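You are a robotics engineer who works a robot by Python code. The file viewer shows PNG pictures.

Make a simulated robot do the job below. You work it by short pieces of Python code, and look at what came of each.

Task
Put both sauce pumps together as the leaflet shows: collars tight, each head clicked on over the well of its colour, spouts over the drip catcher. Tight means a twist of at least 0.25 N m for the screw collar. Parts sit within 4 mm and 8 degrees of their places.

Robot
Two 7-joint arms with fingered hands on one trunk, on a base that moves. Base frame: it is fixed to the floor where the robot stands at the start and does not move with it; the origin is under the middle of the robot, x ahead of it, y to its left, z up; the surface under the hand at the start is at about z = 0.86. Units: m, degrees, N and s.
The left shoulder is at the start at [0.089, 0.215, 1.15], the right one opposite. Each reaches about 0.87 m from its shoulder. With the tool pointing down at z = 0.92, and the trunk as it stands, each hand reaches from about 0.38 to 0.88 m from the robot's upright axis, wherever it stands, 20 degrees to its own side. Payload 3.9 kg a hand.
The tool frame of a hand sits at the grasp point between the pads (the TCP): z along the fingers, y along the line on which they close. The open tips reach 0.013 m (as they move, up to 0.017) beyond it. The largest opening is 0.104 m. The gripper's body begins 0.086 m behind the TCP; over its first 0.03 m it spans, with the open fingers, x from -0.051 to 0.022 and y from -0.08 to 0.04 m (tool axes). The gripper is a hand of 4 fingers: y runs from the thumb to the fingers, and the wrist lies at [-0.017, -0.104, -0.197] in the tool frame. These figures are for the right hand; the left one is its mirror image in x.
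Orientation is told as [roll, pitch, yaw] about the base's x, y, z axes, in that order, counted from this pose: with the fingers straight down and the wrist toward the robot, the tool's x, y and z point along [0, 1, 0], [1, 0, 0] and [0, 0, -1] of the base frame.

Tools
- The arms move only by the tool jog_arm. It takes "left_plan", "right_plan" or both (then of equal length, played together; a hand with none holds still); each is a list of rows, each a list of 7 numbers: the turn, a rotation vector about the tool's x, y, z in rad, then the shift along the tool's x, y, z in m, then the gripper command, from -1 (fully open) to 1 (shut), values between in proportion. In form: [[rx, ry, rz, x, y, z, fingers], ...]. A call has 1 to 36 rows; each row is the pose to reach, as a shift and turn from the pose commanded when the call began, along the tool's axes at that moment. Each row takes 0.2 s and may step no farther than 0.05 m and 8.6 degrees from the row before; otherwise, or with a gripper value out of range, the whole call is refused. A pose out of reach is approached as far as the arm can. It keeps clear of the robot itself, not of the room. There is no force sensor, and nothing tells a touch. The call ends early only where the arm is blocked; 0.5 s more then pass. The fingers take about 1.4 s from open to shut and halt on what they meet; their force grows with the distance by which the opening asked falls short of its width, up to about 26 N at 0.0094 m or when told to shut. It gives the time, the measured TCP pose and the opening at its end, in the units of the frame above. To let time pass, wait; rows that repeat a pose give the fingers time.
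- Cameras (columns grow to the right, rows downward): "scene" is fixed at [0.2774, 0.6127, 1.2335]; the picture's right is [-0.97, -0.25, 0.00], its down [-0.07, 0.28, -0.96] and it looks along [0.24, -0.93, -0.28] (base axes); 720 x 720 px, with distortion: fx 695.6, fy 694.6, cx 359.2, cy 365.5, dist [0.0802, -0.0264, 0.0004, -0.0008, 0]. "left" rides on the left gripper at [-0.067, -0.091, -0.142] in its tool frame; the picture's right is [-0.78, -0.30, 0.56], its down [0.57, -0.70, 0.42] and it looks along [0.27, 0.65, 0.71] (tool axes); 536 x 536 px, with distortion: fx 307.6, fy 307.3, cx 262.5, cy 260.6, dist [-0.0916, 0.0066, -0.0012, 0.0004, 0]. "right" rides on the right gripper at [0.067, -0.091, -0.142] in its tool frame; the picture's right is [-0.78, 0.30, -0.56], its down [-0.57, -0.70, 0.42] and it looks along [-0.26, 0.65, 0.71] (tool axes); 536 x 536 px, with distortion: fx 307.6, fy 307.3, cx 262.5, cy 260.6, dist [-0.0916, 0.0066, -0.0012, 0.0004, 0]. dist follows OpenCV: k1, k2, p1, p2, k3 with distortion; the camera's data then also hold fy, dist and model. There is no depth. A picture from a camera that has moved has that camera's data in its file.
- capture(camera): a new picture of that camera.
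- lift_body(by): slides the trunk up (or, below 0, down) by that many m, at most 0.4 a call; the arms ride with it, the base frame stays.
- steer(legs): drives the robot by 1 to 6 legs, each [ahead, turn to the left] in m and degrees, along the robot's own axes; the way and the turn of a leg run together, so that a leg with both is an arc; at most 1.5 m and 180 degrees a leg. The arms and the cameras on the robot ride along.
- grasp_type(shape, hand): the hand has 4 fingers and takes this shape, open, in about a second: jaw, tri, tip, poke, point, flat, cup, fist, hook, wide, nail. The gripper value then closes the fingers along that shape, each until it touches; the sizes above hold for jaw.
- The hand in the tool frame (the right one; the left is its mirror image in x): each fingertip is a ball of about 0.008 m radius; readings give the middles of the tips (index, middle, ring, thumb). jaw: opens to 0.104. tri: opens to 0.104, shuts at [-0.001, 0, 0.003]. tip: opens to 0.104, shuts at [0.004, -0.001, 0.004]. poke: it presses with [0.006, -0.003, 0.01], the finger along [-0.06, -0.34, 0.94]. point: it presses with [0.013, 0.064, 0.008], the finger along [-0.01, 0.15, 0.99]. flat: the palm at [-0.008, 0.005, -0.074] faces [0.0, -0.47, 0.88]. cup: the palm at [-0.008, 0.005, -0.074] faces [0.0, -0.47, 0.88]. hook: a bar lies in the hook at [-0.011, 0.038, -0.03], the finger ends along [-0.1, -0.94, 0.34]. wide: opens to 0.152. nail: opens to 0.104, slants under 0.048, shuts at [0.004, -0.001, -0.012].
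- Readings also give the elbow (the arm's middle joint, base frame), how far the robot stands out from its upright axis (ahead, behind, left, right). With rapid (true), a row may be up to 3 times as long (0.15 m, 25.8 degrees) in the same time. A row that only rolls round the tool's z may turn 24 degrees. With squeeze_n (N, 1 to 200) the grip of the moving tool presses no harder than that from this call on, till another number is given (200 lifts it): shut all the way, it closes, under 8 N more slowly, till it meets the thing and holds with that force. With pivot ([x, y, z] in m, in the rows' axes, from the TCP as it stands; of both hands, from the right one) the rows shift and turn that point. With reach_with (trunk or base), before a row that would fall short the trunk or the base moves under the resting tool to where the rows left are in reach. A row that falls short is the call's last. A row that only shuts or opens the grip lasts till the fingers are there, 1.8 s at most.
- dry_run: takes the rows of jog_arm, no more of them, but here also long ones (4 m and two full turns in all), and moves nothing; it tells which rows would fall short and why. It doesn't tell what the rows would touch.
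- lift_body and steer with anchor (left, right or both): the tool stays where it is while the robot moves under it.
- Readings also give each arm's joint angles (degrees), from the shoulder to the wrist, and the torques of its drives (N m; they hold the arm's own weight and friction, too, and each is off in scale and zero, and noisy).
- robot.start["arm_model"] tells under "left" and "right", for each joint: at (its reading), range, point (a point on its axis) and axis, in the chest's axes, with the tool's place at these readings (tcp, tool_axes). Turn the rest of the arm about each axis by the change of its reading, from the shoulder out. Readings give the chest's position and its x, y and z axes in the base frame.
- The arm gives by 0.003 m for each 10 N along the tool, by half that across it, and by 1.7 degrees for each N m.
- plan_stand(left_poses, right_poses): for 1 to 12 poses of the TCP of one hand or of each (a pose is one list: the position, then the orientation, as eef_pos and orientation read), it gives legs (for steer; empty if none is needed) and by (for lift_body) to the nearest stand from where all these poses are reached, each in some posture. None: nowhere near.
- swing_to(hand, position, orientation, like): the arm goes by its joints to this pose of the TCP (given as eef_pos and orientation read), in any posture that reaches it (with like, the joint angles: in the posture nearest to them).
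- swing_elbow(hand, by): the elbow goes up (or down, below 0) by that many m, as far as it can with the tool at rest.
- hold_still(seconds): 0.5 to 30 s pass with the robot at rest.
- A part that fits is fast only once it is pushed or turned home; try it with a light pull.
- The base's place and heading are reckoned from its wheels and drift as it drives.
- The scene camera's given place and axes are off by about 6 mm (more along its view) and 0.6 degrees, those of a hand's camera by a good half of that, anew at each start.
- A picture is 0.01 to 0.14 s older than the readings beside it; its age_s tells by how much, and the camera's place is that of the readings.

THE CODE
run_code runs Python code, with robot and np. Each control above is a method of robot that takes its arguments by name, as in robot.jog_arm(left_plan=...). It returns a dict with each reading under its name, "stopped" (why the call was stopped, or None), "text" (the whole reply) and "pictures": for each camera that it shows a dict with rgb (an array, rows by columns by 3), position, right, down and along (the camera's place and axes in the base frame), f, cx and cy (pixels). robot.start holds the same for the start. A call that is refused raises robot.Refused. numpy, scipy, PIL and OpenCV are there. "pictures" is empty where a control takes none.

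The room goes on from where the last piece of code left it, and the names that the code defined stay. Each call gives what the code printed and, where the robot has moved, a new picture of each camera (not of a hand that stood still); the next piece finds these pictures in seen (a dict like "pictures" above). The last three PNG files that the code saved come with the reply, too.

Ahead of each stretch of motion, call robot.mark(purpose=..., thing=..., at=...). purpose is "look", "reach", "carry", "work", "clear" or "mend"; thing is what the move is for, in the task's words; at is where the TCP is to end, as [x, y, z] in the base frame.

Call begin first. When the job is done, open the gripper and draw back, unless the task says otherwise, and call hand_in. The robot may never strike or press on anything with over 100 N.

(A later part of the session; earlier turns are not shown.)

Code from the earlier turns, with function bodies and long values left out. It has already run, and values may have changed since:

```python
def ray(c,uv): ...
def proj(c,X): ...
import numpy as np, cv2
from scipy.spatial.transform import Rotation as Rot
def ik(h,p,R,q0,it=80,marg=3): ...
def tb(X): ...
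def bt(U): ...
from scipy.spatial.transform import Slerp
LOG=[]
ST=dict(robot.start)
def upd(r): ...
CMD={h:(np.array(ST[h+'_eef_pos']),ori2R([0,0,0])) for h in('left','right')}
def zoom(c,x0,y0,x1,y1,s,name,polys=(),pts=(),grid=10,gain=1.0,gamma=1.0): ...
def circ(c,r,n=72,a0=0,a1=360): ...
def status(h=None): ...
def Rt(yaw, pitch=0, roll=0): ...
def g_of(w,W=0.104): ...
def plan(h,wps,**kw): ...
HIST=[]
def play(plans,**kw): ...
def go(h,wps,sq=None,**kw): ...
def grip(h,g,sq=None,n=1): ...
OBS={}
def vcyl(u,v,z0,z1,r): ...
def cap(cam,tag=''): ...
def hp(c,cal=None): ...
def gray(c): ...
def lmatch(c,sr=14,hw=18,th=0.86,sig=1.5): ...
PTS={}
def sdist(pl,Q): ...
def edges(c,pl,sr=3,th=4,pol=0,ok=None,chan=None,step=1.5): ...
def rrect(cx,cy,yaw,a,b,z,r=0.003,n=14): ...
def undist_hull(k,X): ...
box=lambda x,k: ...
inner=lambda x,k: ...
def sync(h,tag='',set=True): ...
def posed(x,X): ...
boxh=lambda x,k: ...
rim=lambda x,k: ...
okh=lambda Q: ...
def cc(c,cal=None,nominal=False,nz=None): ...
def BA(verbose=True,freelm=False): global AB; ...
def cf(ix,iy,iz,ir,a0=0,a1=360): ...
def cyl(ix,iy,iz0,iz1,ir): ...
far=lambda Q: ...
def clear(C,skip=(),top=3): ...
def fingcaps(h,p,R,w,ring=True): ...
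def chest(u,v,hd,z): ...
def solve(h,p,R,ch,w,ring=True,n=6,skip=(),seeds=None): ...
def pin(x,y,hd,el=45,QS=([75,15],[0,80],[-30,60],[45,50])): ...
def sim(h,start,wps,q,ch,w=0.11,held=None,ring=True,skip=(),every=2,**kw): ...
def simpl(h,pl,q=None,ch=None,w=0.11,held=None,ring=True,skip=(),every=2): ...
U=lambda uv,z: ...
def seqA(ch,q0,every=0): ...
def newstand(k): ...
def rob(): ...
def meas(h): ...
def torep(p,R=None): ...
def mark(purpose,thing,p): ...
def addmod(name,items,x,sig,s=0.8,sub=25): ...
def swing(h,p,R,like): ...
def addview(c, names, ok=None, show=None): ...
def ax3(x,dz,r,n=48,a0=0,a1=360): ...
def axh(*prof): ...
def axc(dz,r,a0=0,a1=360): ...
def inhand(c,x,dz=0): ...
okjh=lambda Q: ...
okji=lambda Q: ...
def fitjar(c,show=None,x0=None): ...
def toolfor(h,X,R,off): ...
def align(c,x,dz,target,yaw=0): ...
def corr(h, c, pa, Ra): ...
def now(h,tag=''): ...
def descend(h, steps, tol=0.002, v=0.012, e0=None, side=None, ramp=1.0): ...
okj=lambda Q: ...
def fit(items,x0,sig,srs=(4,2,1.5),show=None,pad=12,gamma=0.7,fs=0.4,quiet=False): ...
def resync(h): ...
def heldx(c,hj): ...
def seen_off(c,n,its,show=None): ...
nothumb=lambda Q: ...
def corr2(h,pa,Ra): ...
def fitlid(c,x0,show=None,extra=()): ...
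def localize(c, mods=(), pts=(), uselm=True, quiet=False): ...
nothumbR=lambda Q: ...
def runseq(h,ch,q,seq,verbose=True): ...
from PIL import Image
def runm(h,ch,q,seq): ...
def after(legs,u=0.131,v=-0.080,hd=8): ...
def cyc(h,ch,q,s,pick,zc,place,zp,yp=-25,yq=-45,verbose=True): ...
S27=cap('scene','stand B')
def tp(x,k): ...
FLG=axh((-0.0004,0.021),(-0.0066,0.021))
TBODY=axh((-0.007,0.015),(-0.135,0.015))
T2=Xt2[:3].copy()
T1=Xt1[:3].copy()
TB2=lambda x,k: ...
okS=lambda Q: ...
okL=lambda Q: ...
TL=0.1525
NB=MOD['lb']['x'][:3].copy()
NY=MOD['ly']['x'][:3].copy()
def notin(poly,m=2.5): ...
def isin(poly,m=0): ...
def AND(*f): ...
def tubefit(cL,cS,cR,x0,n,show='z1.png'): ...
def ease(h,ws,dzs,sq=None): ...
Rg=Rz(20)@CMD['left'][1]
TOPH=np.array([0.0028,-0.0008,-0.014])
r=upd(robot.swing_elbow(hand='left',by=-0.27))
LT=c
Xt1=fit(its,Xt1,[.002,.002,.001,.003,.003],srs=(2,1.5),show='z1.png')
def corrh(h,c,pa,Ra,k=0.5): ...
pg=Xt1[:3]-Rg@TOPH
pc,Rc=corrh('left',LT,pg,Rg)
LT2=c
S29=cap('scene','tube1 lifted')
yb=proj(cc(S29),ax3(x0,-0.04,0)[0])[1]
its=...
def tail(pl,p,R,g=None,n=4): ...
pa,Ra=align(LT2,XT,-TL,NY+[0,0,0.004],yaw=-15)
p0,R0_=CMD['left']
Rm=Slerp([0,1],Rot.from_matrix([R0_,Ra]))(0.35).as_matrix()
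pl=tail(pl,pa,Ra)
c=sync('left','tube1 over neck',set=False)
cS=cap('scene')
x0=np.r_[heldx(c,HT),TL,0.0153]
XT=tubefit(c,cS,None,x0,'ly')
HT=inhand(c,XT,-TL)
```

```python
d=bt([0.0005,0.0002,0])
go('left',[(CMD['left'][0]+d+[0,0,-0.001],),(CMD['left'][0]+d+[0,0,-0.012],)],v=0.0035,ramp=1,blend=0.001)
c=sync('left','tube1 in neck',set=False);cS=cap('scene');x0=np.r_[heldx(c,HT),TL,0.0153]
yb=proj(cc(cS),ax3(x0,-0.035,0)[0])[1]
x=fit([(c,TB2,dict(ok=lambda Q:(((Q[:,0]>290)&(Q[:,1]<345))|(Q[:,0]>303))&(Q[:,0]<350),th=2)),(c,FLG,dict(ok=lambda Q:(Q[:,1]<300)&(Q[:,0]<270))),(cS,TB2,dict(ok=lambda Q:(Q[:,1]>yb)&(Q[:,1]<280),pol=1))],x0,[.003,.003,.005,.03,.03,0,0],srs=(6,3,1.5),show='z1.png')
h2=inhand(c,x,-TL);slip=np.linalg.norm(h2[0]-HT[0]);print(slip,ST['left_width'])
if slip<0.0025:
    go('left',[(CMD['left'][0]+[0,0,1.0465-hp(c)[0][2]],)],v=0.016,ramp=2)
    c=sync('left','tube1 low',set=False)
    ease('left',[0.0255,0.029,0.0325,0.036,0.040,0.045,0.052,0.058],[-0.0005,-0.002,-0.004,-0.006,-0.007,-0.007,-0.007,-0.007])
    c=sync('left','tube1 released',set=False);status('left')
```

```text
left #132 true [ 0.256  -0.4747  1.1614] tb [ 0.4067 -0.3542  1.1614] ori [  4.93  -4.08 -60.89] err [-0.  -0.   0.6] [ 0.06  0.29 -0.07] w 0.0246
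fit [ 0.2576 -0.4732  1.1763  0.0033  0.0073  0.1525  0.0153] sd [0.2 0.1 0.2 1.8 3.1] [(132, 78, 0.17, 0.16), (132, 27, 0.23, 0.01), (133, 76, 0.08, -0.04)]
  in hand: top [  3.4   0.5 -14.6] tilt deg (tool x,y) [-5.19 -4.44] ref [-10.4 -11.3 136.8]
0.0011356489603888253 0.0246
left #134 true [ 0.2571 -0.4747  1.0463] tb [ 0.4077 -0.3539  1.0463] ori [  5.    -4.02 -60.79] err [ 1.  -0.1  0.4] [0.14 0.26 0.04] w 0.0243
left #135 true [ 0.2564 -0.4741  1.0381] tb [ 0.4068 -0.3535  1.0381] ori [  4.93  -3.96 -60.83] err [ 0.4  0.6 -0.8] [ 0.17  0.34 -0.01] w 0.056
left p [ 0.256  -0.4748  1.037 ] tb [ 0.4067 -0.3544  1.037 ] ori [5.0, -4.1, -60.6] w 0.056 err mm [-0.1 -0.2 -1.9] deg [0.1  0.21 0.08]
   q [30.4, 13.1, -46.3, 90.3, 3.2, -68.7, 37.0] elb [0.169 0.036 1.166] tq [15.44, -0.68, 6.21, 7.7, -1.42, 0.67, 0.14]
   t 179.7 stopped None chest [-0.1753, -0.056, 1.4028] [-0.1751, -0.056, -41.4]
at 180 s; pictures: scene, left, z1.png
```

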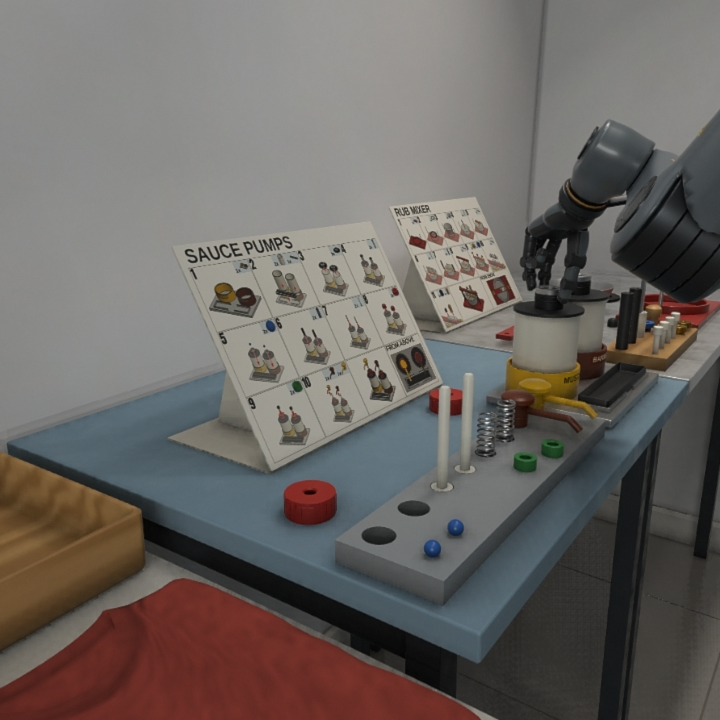

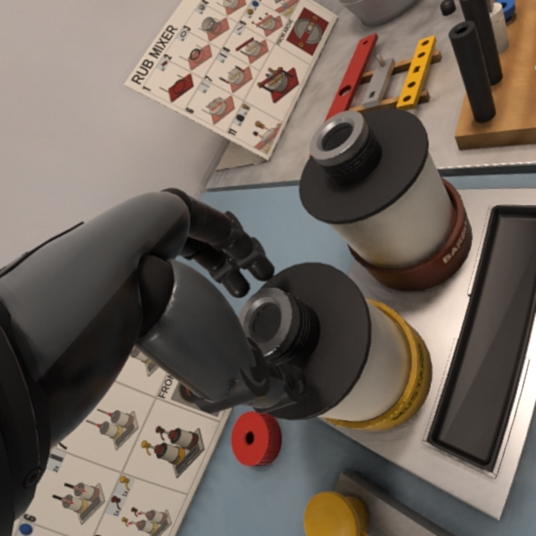

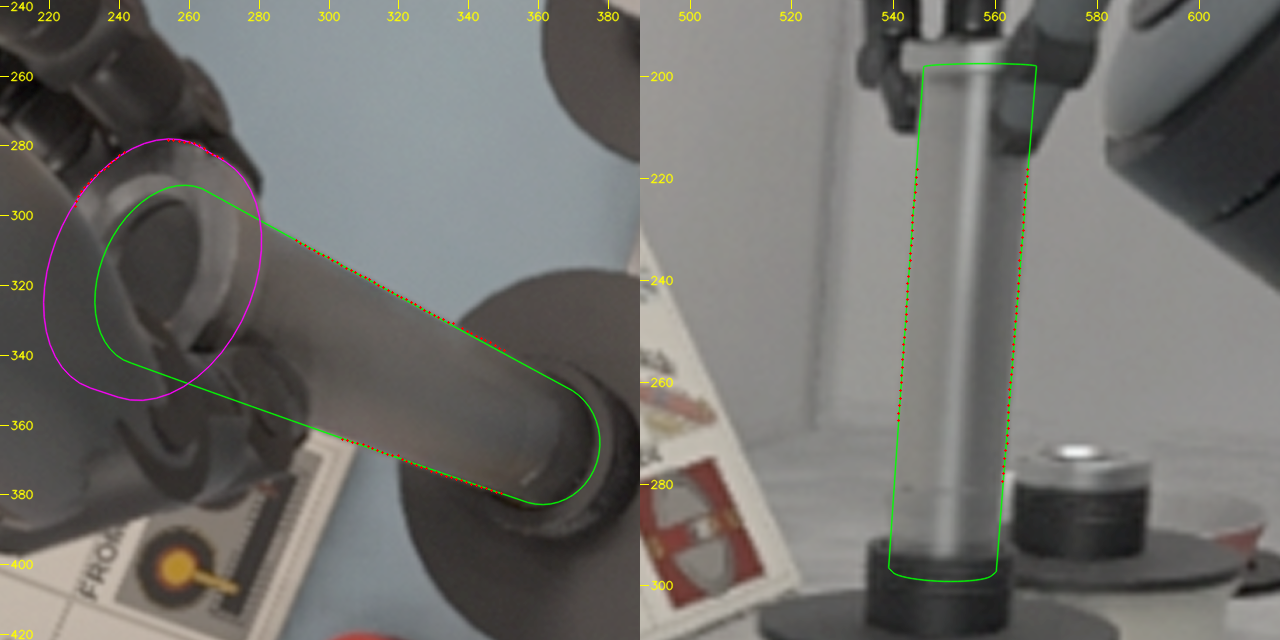

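```python
OBS['tubeY']=vcyl(*tb(NY)[:2],1.031,1.038,0.021)
def SPH(x,k):
    d=x[:3]-k['position'];D=np.linalg.norm(d);d=d/D;a=np.cross(d,k['down']);a/=np.linalg.norm(a);b=np.cross(d,a)
    t=np.linspace(0,2*np.pi,49);r=x[3];return proj(k,x[:3]-d*r*r/D+r*np.sqrt(1-r*r/D/D)*(np.outer(np.cos(t),a)+np.outer(np.sin(t),b)))
XB={}
for n in('ball1','ball2'):
    its=[(LOG[i],SPH,dict(chan=[1,0.5,-0.6],th=4)) for i in (100,103,126,105)]
    XB[n]=x=fit(its,np.r_[PTS[n]['X'],0.008],[.002,.002,.002,.001],srs=(2,1.5),show='z1.png');print(n,tb(x[:3]),x[3])
# tray height from the empty tube holes
cS=cap('scene','tubes in')
HOLE=lambda x,k:proj(k,circ(x[:3],x[3],60))
its=[(cS,HOLE,{}),(LOG[126],HOLE,{}),(LOG[127],HOLE,{})]
x=fit(its,np.r_[T2[:2],0.8835,0.016],[.002,.002,.002,.001],srs=(2,1.5),show='z2.png');print(tb(x[:3]),x[3])
```

```text
fit [0.3534 0.0512 0.8898 0.0077] sd [0.  0.  0.1 0. ] [(100, 37, 0.06, -0.04), (103, 39, 0.07, 0.0), (126, 43, 0.39, 0.06), (105, 45, 0.09, 0.0)]
ball1 [0.3128 0.1723 0.8898] 0.007717716407341264
fit [0.3373 0.0092 0.8898 0.0077] sd [0.  0.  0.1 0. ] [(100, 35, 0.06, -0.02), (103, 39, 0.13, 0.06), (126, 43, 0.28, 0.02), (105, 45, 0.08, -0.02)]
ball2 [0.3126 0.1273 0.8898] 0.007706312870281132
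fit [ 0.3842 -0.0304  0.8835  0.0165] sd [0.1 0.1 0.1 0. ] [(136, 52, 0.12, 0.04), (126, 73, 0.06, -0.01), (127, 72, 0.05, 0.0)]
[0.3704 0.1067 0.8835] 0.016514580377540406
at 180 s; pictures: z1.png, z2.png
```

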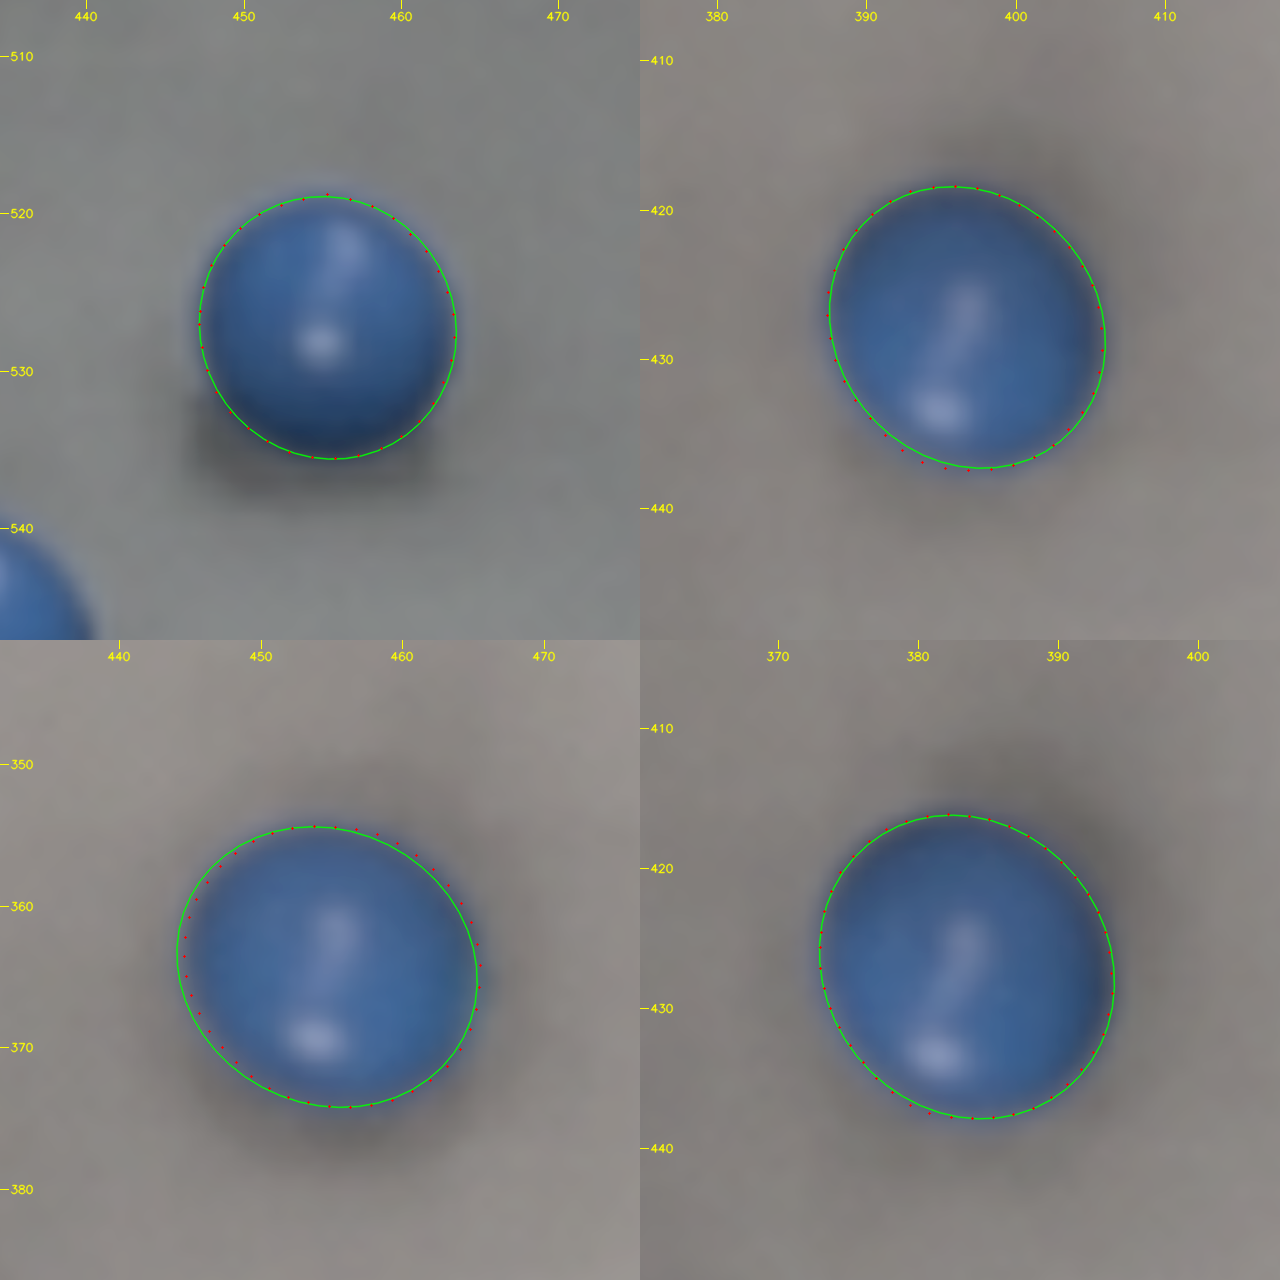

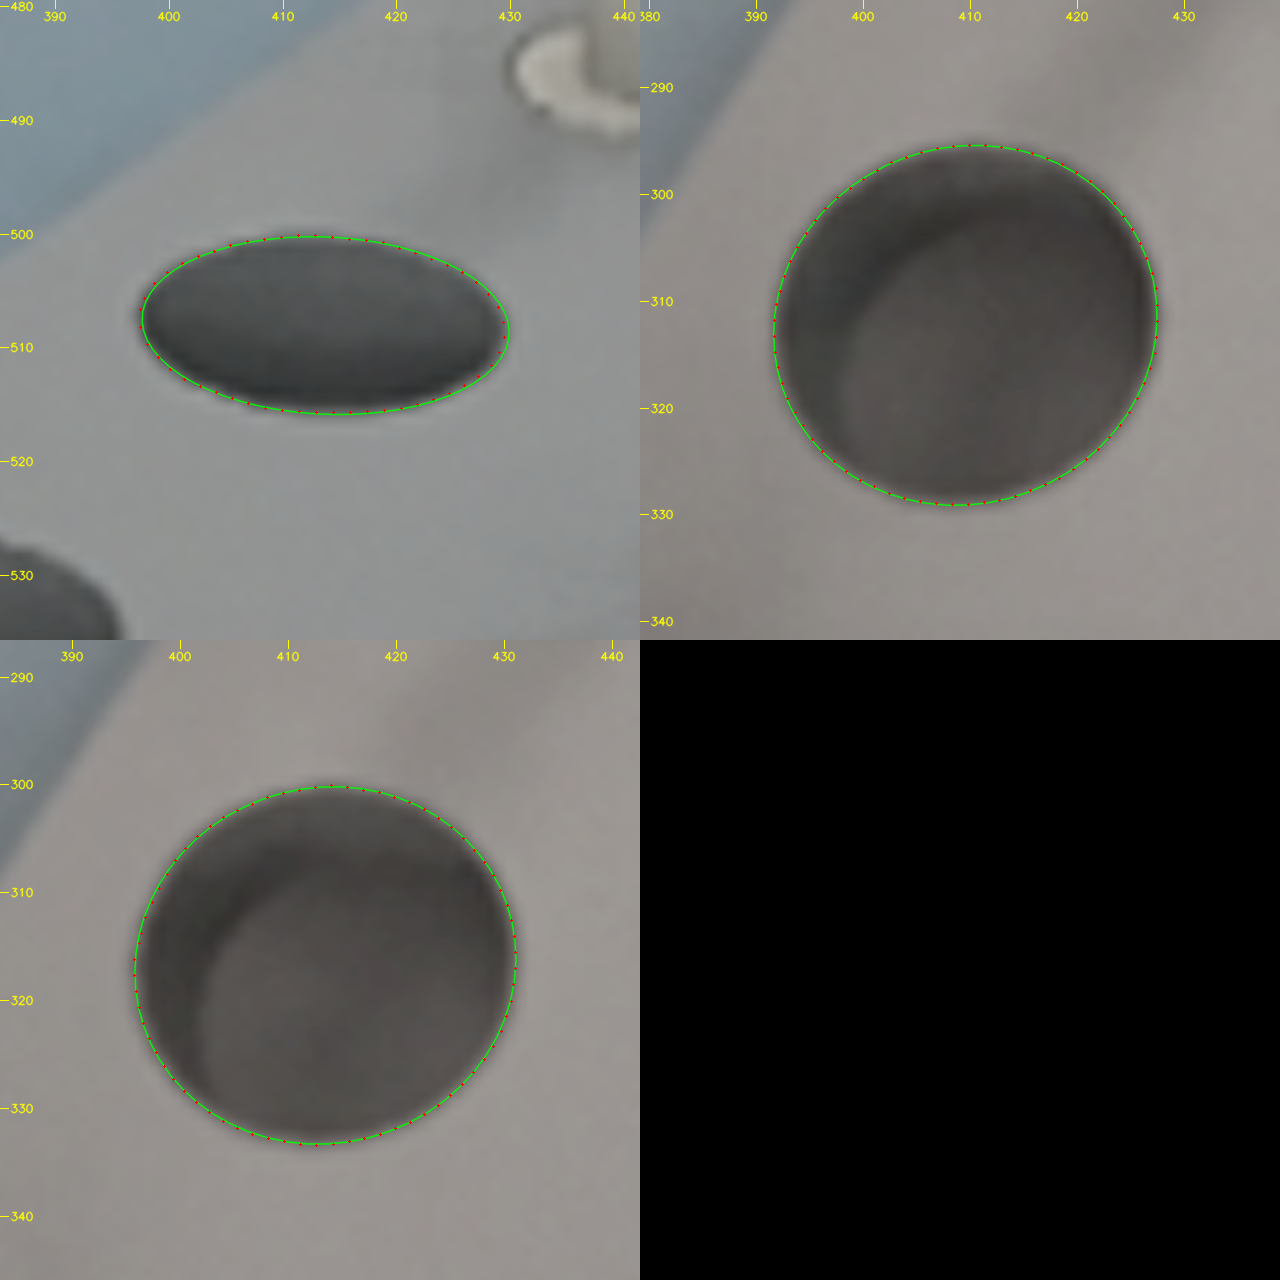

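```python
Rb=Rt(-18);OFFB=np.array([0.001,-0.001,0])
hov=toolfor('left',np.r_[XB['ball2'][:2],0.918],Rb,OFFB)
p0,R0_=CMD['left']
pl=plan('left',[(p0+[0,0,0.045],),(bt([0.39,-0.25,1.085]),Rt(-35),g_of(0.05)),(bt([0.335,0.10,1.06]),Rb,g_of(0.03)),(hov+[0,0,0.08],Rb),(hov+[0,0,0.012],Rb)],v=0.047,blend=0.04,ramp=2.5)
pl=tail(pl,hov,Rb,n=3)
q,s=simpl('left',pl,w=0.045,ring=False,every=3)
```

```text
[ 0.407 -0.354  1.048] [ 31.  13. -46.  92.   3. -70.  37.] 0.0001 [0.17 0.03 1.17] [(-0.001, 'thumbtip', 'tubeY'), (0.004, 'thumbtip', 'lidY')]
   [ 0.394 -0.278  1.085] [ 23.  20. -38. 109.   9. -80.  34.] 0.0 [0.15 0.08 1.16] [(0.041, 'fing', 'tubeY'), (0.045, 'fing', 'lidY')]
   [ 0.374 -0.147  1.078] [  4.  32. -28. 127.  12. -80.  33.] 0.0 [0.09 0.18 1.15] [(0.125, 'fing', 'heads'), (0.125, 'thumbtip', 'pist2')]
   [ 0.353 -0.015  1.068] [-18.  40. -10. 137.  18. -72.  28.] 0.0001 [-0.    0.25  1.18] [(0.052, 'fing', 'pist2'), (0.055, 'fing', 'pist2')]
   [0.329 0.103 1.042] [-38.  39.   7. 138.  27. -59.  19.] 0.0 [-0.09  0.28  1.22] [(0.04, 'fing', 'pist1'), (0.055, 'fing', 'pist1')]
   [0.313 0.126 0.939] [-40.  34.  -0. 123.  22. -44.  13.] 0.0 [-0.11  0.26  1.21] [(0.041, 'fing', 'pist1'), (0.042, 'fing', 'pist1')]
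   [0.313 0.126 0.92 ] [-39.  32.  -1. 120.  21. -42.  12.] 0.0001 [-0.11  0.25  1.2 ] [(0.04, 'fing', 'pist1'), (0.041, 'fing', 'pist1')]
   [0.313 0.126 0.918] [-39.  32.  -2. 120.  21. -42.  12.] 0.0 [-0.11  0.25  1.2 ] [(0.041, 'fing', 'pist1'), (0.042, 'fing', 'pist1')]
worst (-0.001, 'thumbtip', 'tubeY', 0) emax 0.0002 q [-39.  32.  -2. 120.  21. -42.  12.]
at 180 s; pictures: none, as the robot has not moved
```

```python
def endq(h,pl,q=None):
    ch=rob();q=np.array(ST[h+'_joint angles']) if q is None else q;em=0
    for p,R,_ in pl:q,e=ik(h,ch[1].T@(p-ch[0]),ch[1].T@R,q);em=max(em,e)
    return np.round(q),round(em,4),len(pl)
for u1,z1,y1,u2,z2,y2 in [(0.39,1.085,-35,0.335,1.06,-18),(0.39,1.085,-18,0.335,1.06,-18),(0.39,1.085,-40,0.335,1.06,-40),(0.39,1.13,-35,0.335,1.12,-18),(0.34,1.085,-35,0.313,1.06,-18),(0.43,1.085,-35,0.40,1.06,-18),(0.33,1.07,-18,0.305,1.04,-18),(0.31,1.07,-10,0.305,1.04,-10)]:
    pl=plan('left',[(p0+[0,0,0.045],),(bt([u1,-0.25,z1]),Rt(y1),g_of(0.05)),(bt([u2,0.10,z2]),Rt(y2),g_of(0.03)),(hov+[0,0,0.08],Rb),(hov+[0,0,0.012],Rb)],v=0.047,blend=0.04,ramp=2.5)
    print(u1,z1,y1,u2,z2,y2,*endq('left',pl))
```

```text
0.39 1.085 -35 0.335 1.06 -18 [-39.  33.  -1. 122.  21. -43.  13.] 0.0002 17
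0.39 1.085 -18 0.335 1.06 -18 [-39.  34.  -1. 122.  21. -43.  14.] 0.0002 18
0.39 1.085 -40 0.335 1.06 -40 [-39.  29.   1. 122.  22. -45.   8.] 0.0002 18
0.39 1.13 -35 0.335 1.12 -18 [-17. -20.  31. 123.  16. -70. -41.] 0.0034 18
0.34 1.085 -35 0.313 1.06 -18 [-19. -18.  29. 123.  17. -69. -39.] 0.0006 17
0.43 1.085 -35 0.4 1.06 -18 [-39.  31.   0. 122.  22. -44.  11.] 0.0002 18
0.33 1.07 -18 0.305 1.04 -18 [-32.   4.  12. 123.  22. -58. -17.] 0.0002 17
0.31 1.07 -10 0.305 1.04 -10 [-33.   7.  11. 123.  23. -57. -14.] 0.0002 18
at 180 s; pictures: none, as the robot has not moved
```

```python
pl=plan('left',[(p0+[0,0,0.045],),(bt([0.39,-0.25,1.085]),Rt(-38),g_of(0.05)),(bt([0.34,0.10,1.055]),Rt(-28),g_of(0.03)),(hov+[0,0,0.08],Rb),(hov+[0,0,0.012],Rb)],v=0.047,blend=0.04,ramp=2.5)
pl=tail(pl,hov,Rb,n=3)
mark('reach','blue ball',hov)
play({'left':pl})
c=sync('left','over ball2',set=False);lmatch(c);print(len(c['lm']));localize(c);status('left');LT=c;cS=cap('scene');print(np.round(ST['left_fingertips'],4))
p,R=hp(c);tips=[np.r_[p+R@t,0.008] for t in np.array(ST['left_fingertips'])[[0,1,3]]]
k=cc(LT);a=zoom(LT,230,260,350,380,6,None,polys=[SPH(XB['ball2'],k)]+[SPH(t,k) for t in tips],gamma=0.7,grid=20)
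k=cc(cS);b=zoom(cS,400,460,490,550,8,None,polys=[SPH(XB['ball2'],k)]+[SPH(t,k) for t in tips],gamma=0.7,grid=20)
Image.fromarray(np.hstack([a,b])).save('z1.png')
```

```text
left #137 true [0.3376 0.0087 0.9191] tb [0.3129 0.127  0.9191] ori [ -0.1   -0.15 -38.94] err [0.1 1.  1.1] [-0.18 -0.06 -0.34] w 0.0316
34
  loc #137 [ 0.2  0.3 -0.1 -0.3  0.4  0.9] lm 34 []
left p [0.3376 0.0084 0.9181] tb [0.3131 0.1267 0.9181] ori [-0.2, -0.2, -38.5] w 0.0316 err mm [0.1 0.6 0.1] deg [-0.26 -0.04 -0.05]
   q [-38.6, 30.4, -0.3, 120.1, 22.0, -42.4, 9.5] elb [-0.106  0.252  1.199] tq [0.68, 4.71, 6.36, 7.59, -0.9, 0.87, 0.16]
   t 184.1 stopped None chest [-0.1744, -0.0551, 1.4026] [-0.1751, -0.056, -41.4]
[[-0.0094  0.023   0.0037]
 [ 0.0105  0.0232  0.0037]
 [ 0.0302 -0.0066 -0.0537]
 [-0.0006 -0.0233  0.0028]]
at 184 s; pictures: scene, left, z1.png
```

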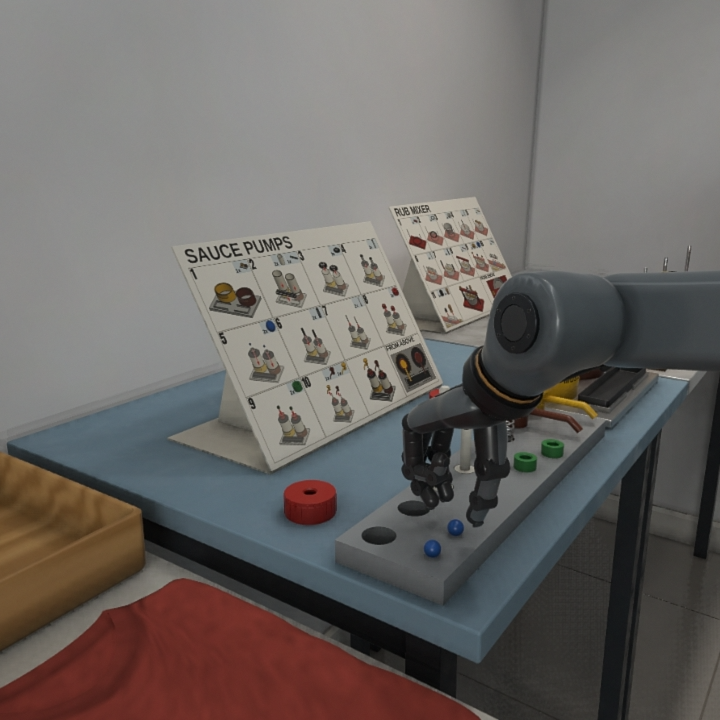

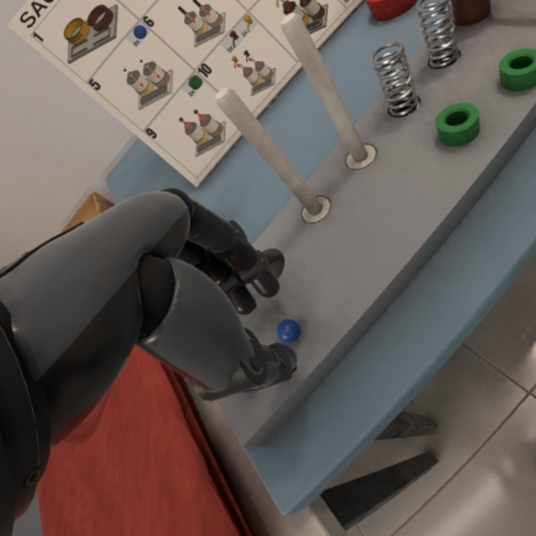

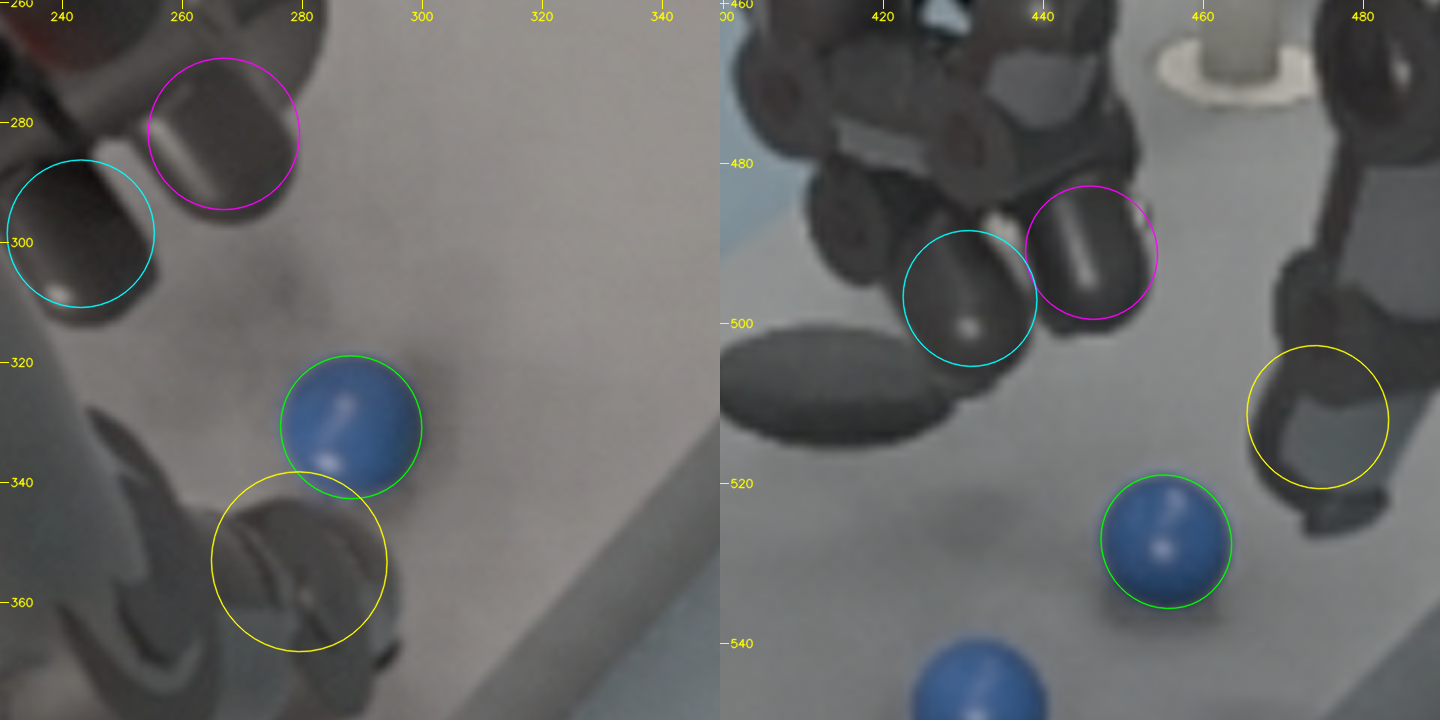

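```python
k=cc(LT);kS=cc(cS)
a=zoom(LT,225,265,305,380,9,None,gamma=0.45,grid=10)
b=zoom(cS,405,460,495,540,9*115/80,None,gamma=0.45,grid=10)
Image.fromarray(np.hstack([a,b[:a.shape[0]]])).save('z1.png')
p,R=hp(LT)
for t,uv in zip(np.array(ST['left_fingertips'])[[0,1,3]],[(443,502),(431,510),(476,527)]):
    X=p+R@t;d=ray(kS,uv);o=kS['position'];s=np.dot((X-o)[:2],d[:2])/np.dot(d[:2],d[:2]);print(np.round(R.T@(o+s*d-p)*1e3,1))
```

```text
[-7.6 24.7 15.7]
[10.1 22.8 17.8]
[ -2.1 -25.   18.3]
at 184 s; pictures: z1.png
```

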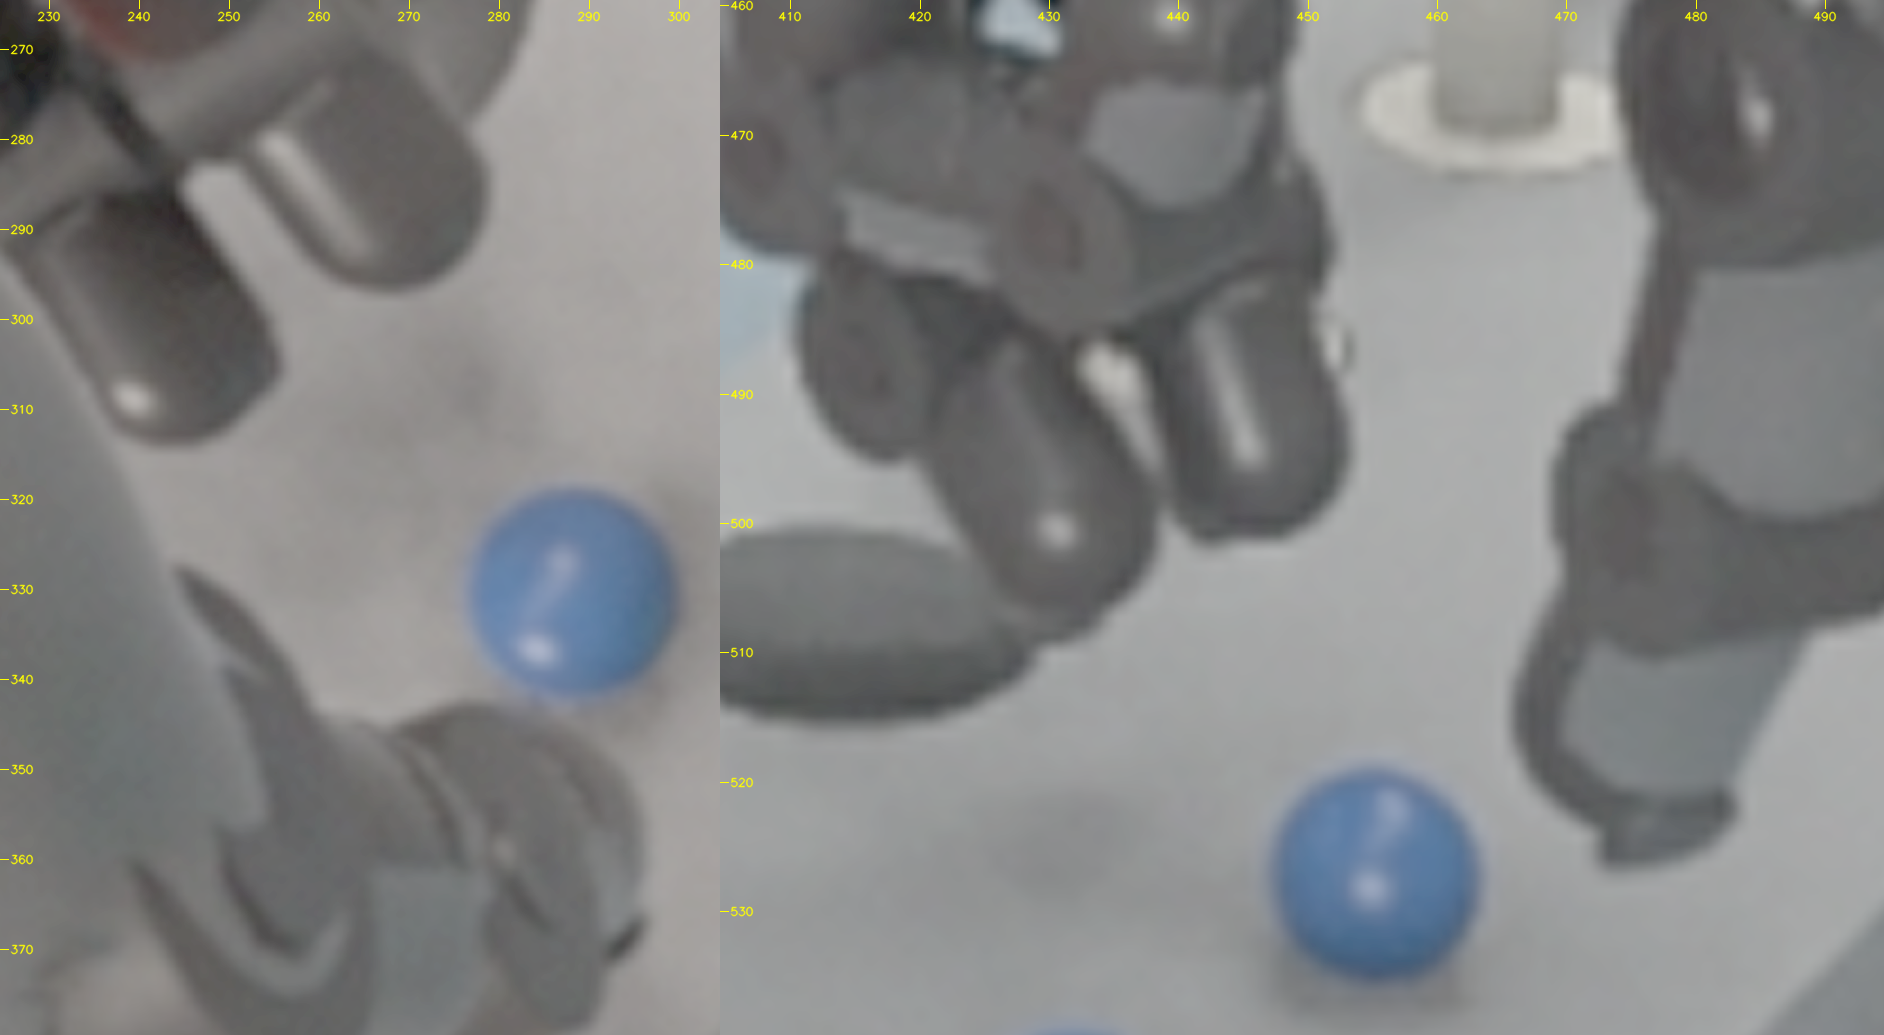

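```python
pa=toolfor('left',np.r_[XB['ball2'][:2],0.8995],Rb,[0.0005,0.0005,0]);pc,Rc=corrh('left',LT,pa,Rb,0.7)
pl=plan('left',[(pc+[0,0,0.005],Rc,g_of(0.023))],v=0.008,ramp=1);pl=tail(pl,pc,Rc,n=3)
play({'left':pl})
def ballview(c,cS,X,name='z1.png',sz=45):
    p,R=hp(c);tips=[np.r_[p+R@t,0.008] for t in np.array(ST[c['cam']+'_fingertips'])[[0,1,3]]]
    k=cc(c);a=zoom(c,220,265,310,355,8,None,polys=[SPH(X,k)],gamma=0.5,grid=10)
    k=cc(cS);u,v=proj(k,X[:3]);b=zoom(cS,u-sz,v-sz*1.4,u+sz+1e-6,v+sz*0.6+1e-6,360/sz,None,polys=[SPH(X,k)],gamma=0.5,grid=10)
    Image.fromarray(np.hstack([a[:718,:718],b[:718,:718]])).save(name)
c=sync('left','at ball2',set=False);lmatch(c);localize(c);status('left');cS=cap('scene');print(np.round(ST['left_fingertips'],4))
p,R=hp(c);print('ball in tool',np.round(R.T@(XB['ball2'][:3]-p)*1e3,1));ballview(c,cS,XB['ball2'])
```

```text
left #139 true [0.3371 0.0105 0.8978] tb [0.3119 0.1284 0.8978] ori [  0.1    0.27 -38.29] err [ 0.7  2.3 -1. ] [0.12 0.13 0.11] w 0.0222
  loc #139 [ 0.  -1.   1.4 -0.6 -1.8 -1.4] lm 26 []
left p [0.3373 0.0091 0.8973] tb [0.3126 0.1272 0.8973] ori [0.1, 0.2, -38.1] w 0.0222 err mm [ 0.9  0.9 -1.5] deg [0.09 0.07 0.15]
   q [-37.3, 28.9, -1.6, 116.7, 20.2, -40.8, 9.3] elb [-0.105  0.245  1.192] tq [0.53, 3.96, 5.94, 8.01, -1.09, 0.93, 0.2]
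   t 185.5 stopped None chest [-0.1742, -0.0552, 1.4026] [-0.1751, -0.056, -41.4]
[[-0.0087  0.0189  0.004 ]
 [ 0.0109  0.0197  0.0033]
 [ 0.0302 -0.0066 -0.0537]
 [ 0.0001 -0.0201  0.0027]]
ball in tool [-0.2  0.3  9.4]
at 186 s; pictures: scene, left, z1.png
```

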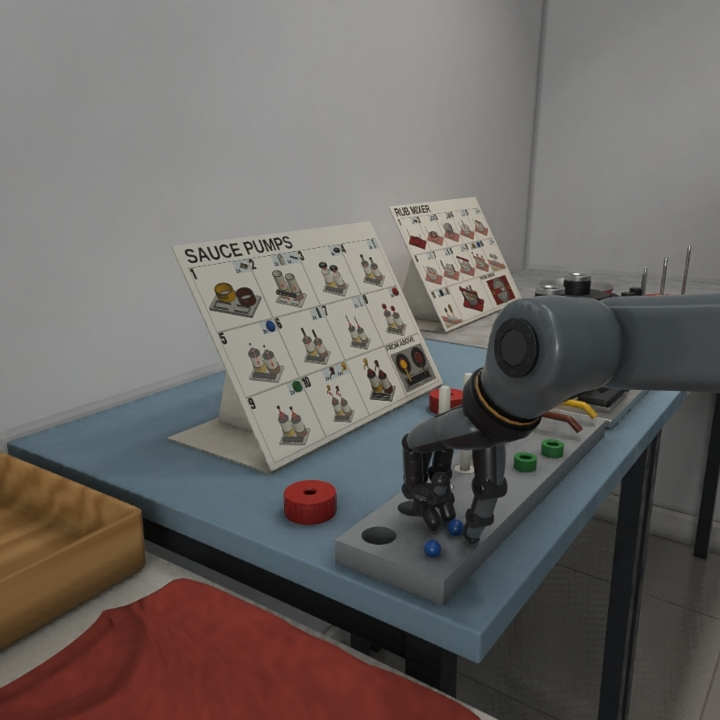

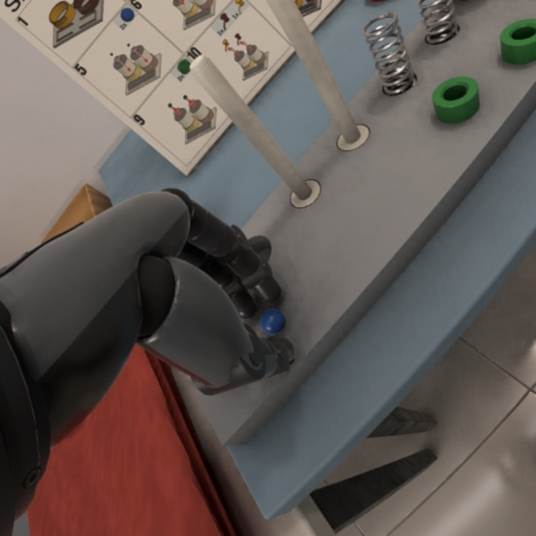

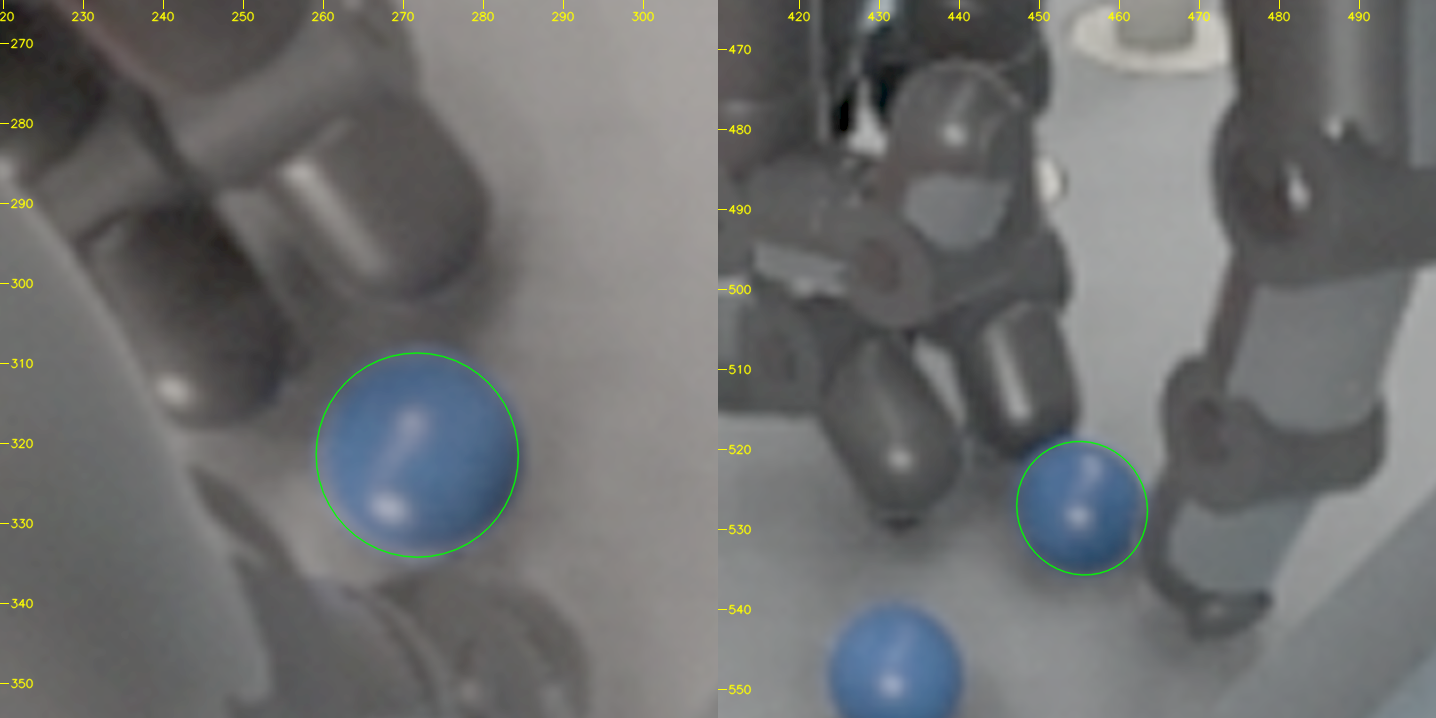

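```python
c0=c
go('left',[(CMD['left'][0]+[0,0,-0.002],)],v=0.002,ramp=1)
c=sync('left','at ball2 low',set=False);lmatch(c);localize(c);status('left');cS=cap('scene');print(np.round(ST['left_fingertips'],4))
p,R=hp(c);print('ball in tool',np.round(R.T@(XB['ball2'][:3]-p)*1e3,1));ballview(c,cS,XB['ball2'])
```

```text
left #141 true [0.3355 0.0094 0.8981] tb [0.3107 0.1268 0.8981] ori [  0.04   0.25 -38.47] err [-1.   1.2  1.3] [ 0.05  0.15 -0.07] w 0.0213
  loc #141 [ 0.9  0.2  0.4  0.2 -0.7  1. ] lm 26 []
left p [0.3359 0.0089 0.8953] tb [0.3113 0.1265 0.8953] ori [0.1, 0.3, -38.1] w 0.0213 err mm [-0.5  0.7 -1.5] deg [0.15 0.14 0.15]
   q [-37.3, 28.7, -1.7, 116.5, 20.0, -40.7, 9.3] elb [-0.107  0.245  1.19 ] tq [0.33, 3.77, 4.57, 6.86, -1.08, 0.72, 0.21]
   t 186.2 stopped None chest [-0.1746, -0.0552, 1.4027] [-0.1751, -0.056, -41.4]
[[-0.0087  0.0189  0.004 ]
 [ 0.0109  0.0197  0.0033]
 [ 0.0302 -0.0066 -0.0537]
 [ 0.0001 -0.0201  0.0027]]
ball in tool [0.3 1.  8.7]
at 186 s; pictures: scene, z1.png
```

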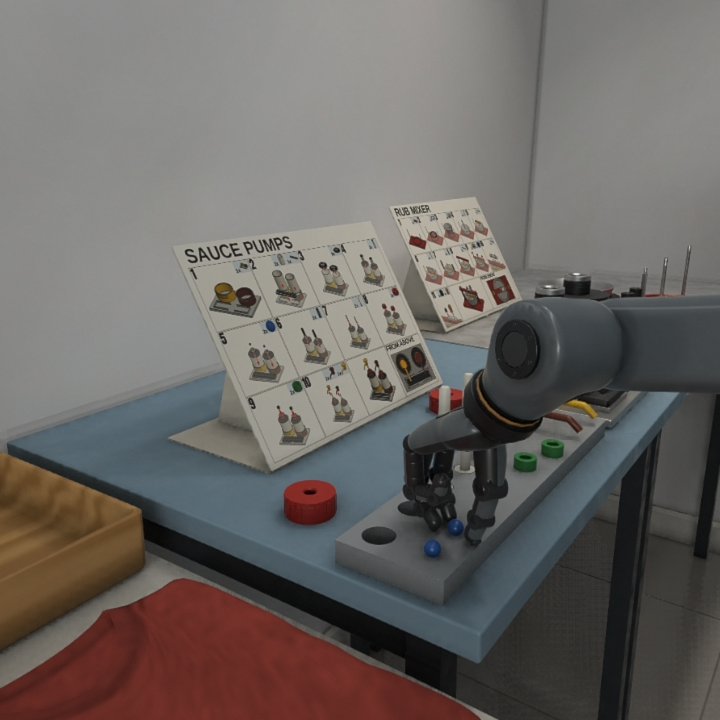

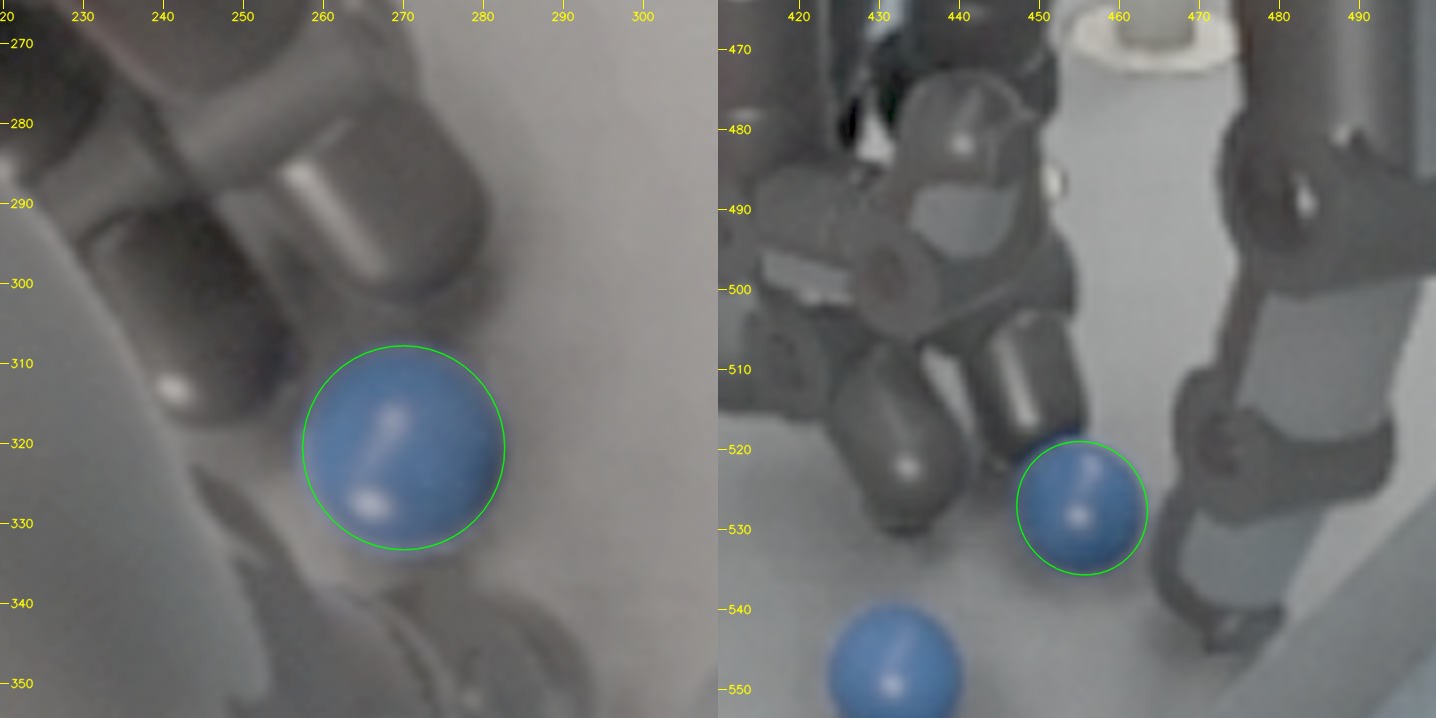

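```python
grip('left',1,sq=4);print(ST['left_width'],np.round(ST['left_fingertips'],4),ST['t'])
def ballfit(c,cS,X0,name='z1.png'):
    its=[(c,SPH,dict(chan=[1,0.0,-1],th=5,pol=1)),(cS,SPH,dict(chan=[1,0.0,-1],th=5,pol=1))]
    X=fit(its,X0,[.003,.003,.003,0],srs=(5,3,1.5),quiet=True);p,R=hp(c);o=R.T@(X[:3]-p)
    m=(c['rgb'][...,2].astype(float)-c['rgb'][...,0])[280:360,235:305];m=np.clip(m-15,0,25);yy,xx=np.mgrid[280:360,235:305]
    print('ball',np.round(tb(X[:3]),4),'in tool',np.round(o*1e3,1),'px',np.round([(m*xx).sum()/m.sum(),(m*yy).sum()/m.sum(),m.sum()/25],2),'w',ST[c['cam']+'_width'],'t',ST['t'])
    ballview(c,cS,X,name);return X,o
c=cap('left');lmatch(c);localize(c,quiet=True);cS=cap('scene');X,o=ballfit(c,cS,XB['ball2'])
mark('carry','blue ball',NB+[0,0,0.022])
go('left',[(CMD['left'][0]+[0,0,0.0065],)],v=0.003,ramp=1)
c=cap('left');lmatch(c);localize(c,quiet=True);cS=cap('scene');p,R=hp(c);X,o=ballfit(c,cS,np.r_[p+R@o,X[3]],'z2.png');print(np.round(ST['left_fingertips'],4))
```

```text
0.0039 [[-0.0072  0.0121  0.0047]
 [ 0.0116  0.0105  0.0047]
 [ 0.0302 -0.0066 -0.0537]
 [ 0.     -0.0138  0.0037]] 186.9
ball [0.3111 0.1284 0.8908] in tool [ 1.9 -1.   8.2] px [267.47 320.13 288.32] w 0.0039 t 186.9
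ball [0.311  0.129  0.8959] in tool [ 1.9 -1.8  7.1] px [267.03 320.24 256.04] w 0.0056 t 187.9
[[-0.0075  0.011   0.0052]
 [ 0.0115  0.0092  0.0043]
 [ 0.0299 -0.0069 -0.0608]
 [ 0.0004 -0.0135  0.0029]]
at 188 s; pictures: scene, left, z1.png, z2.png
```

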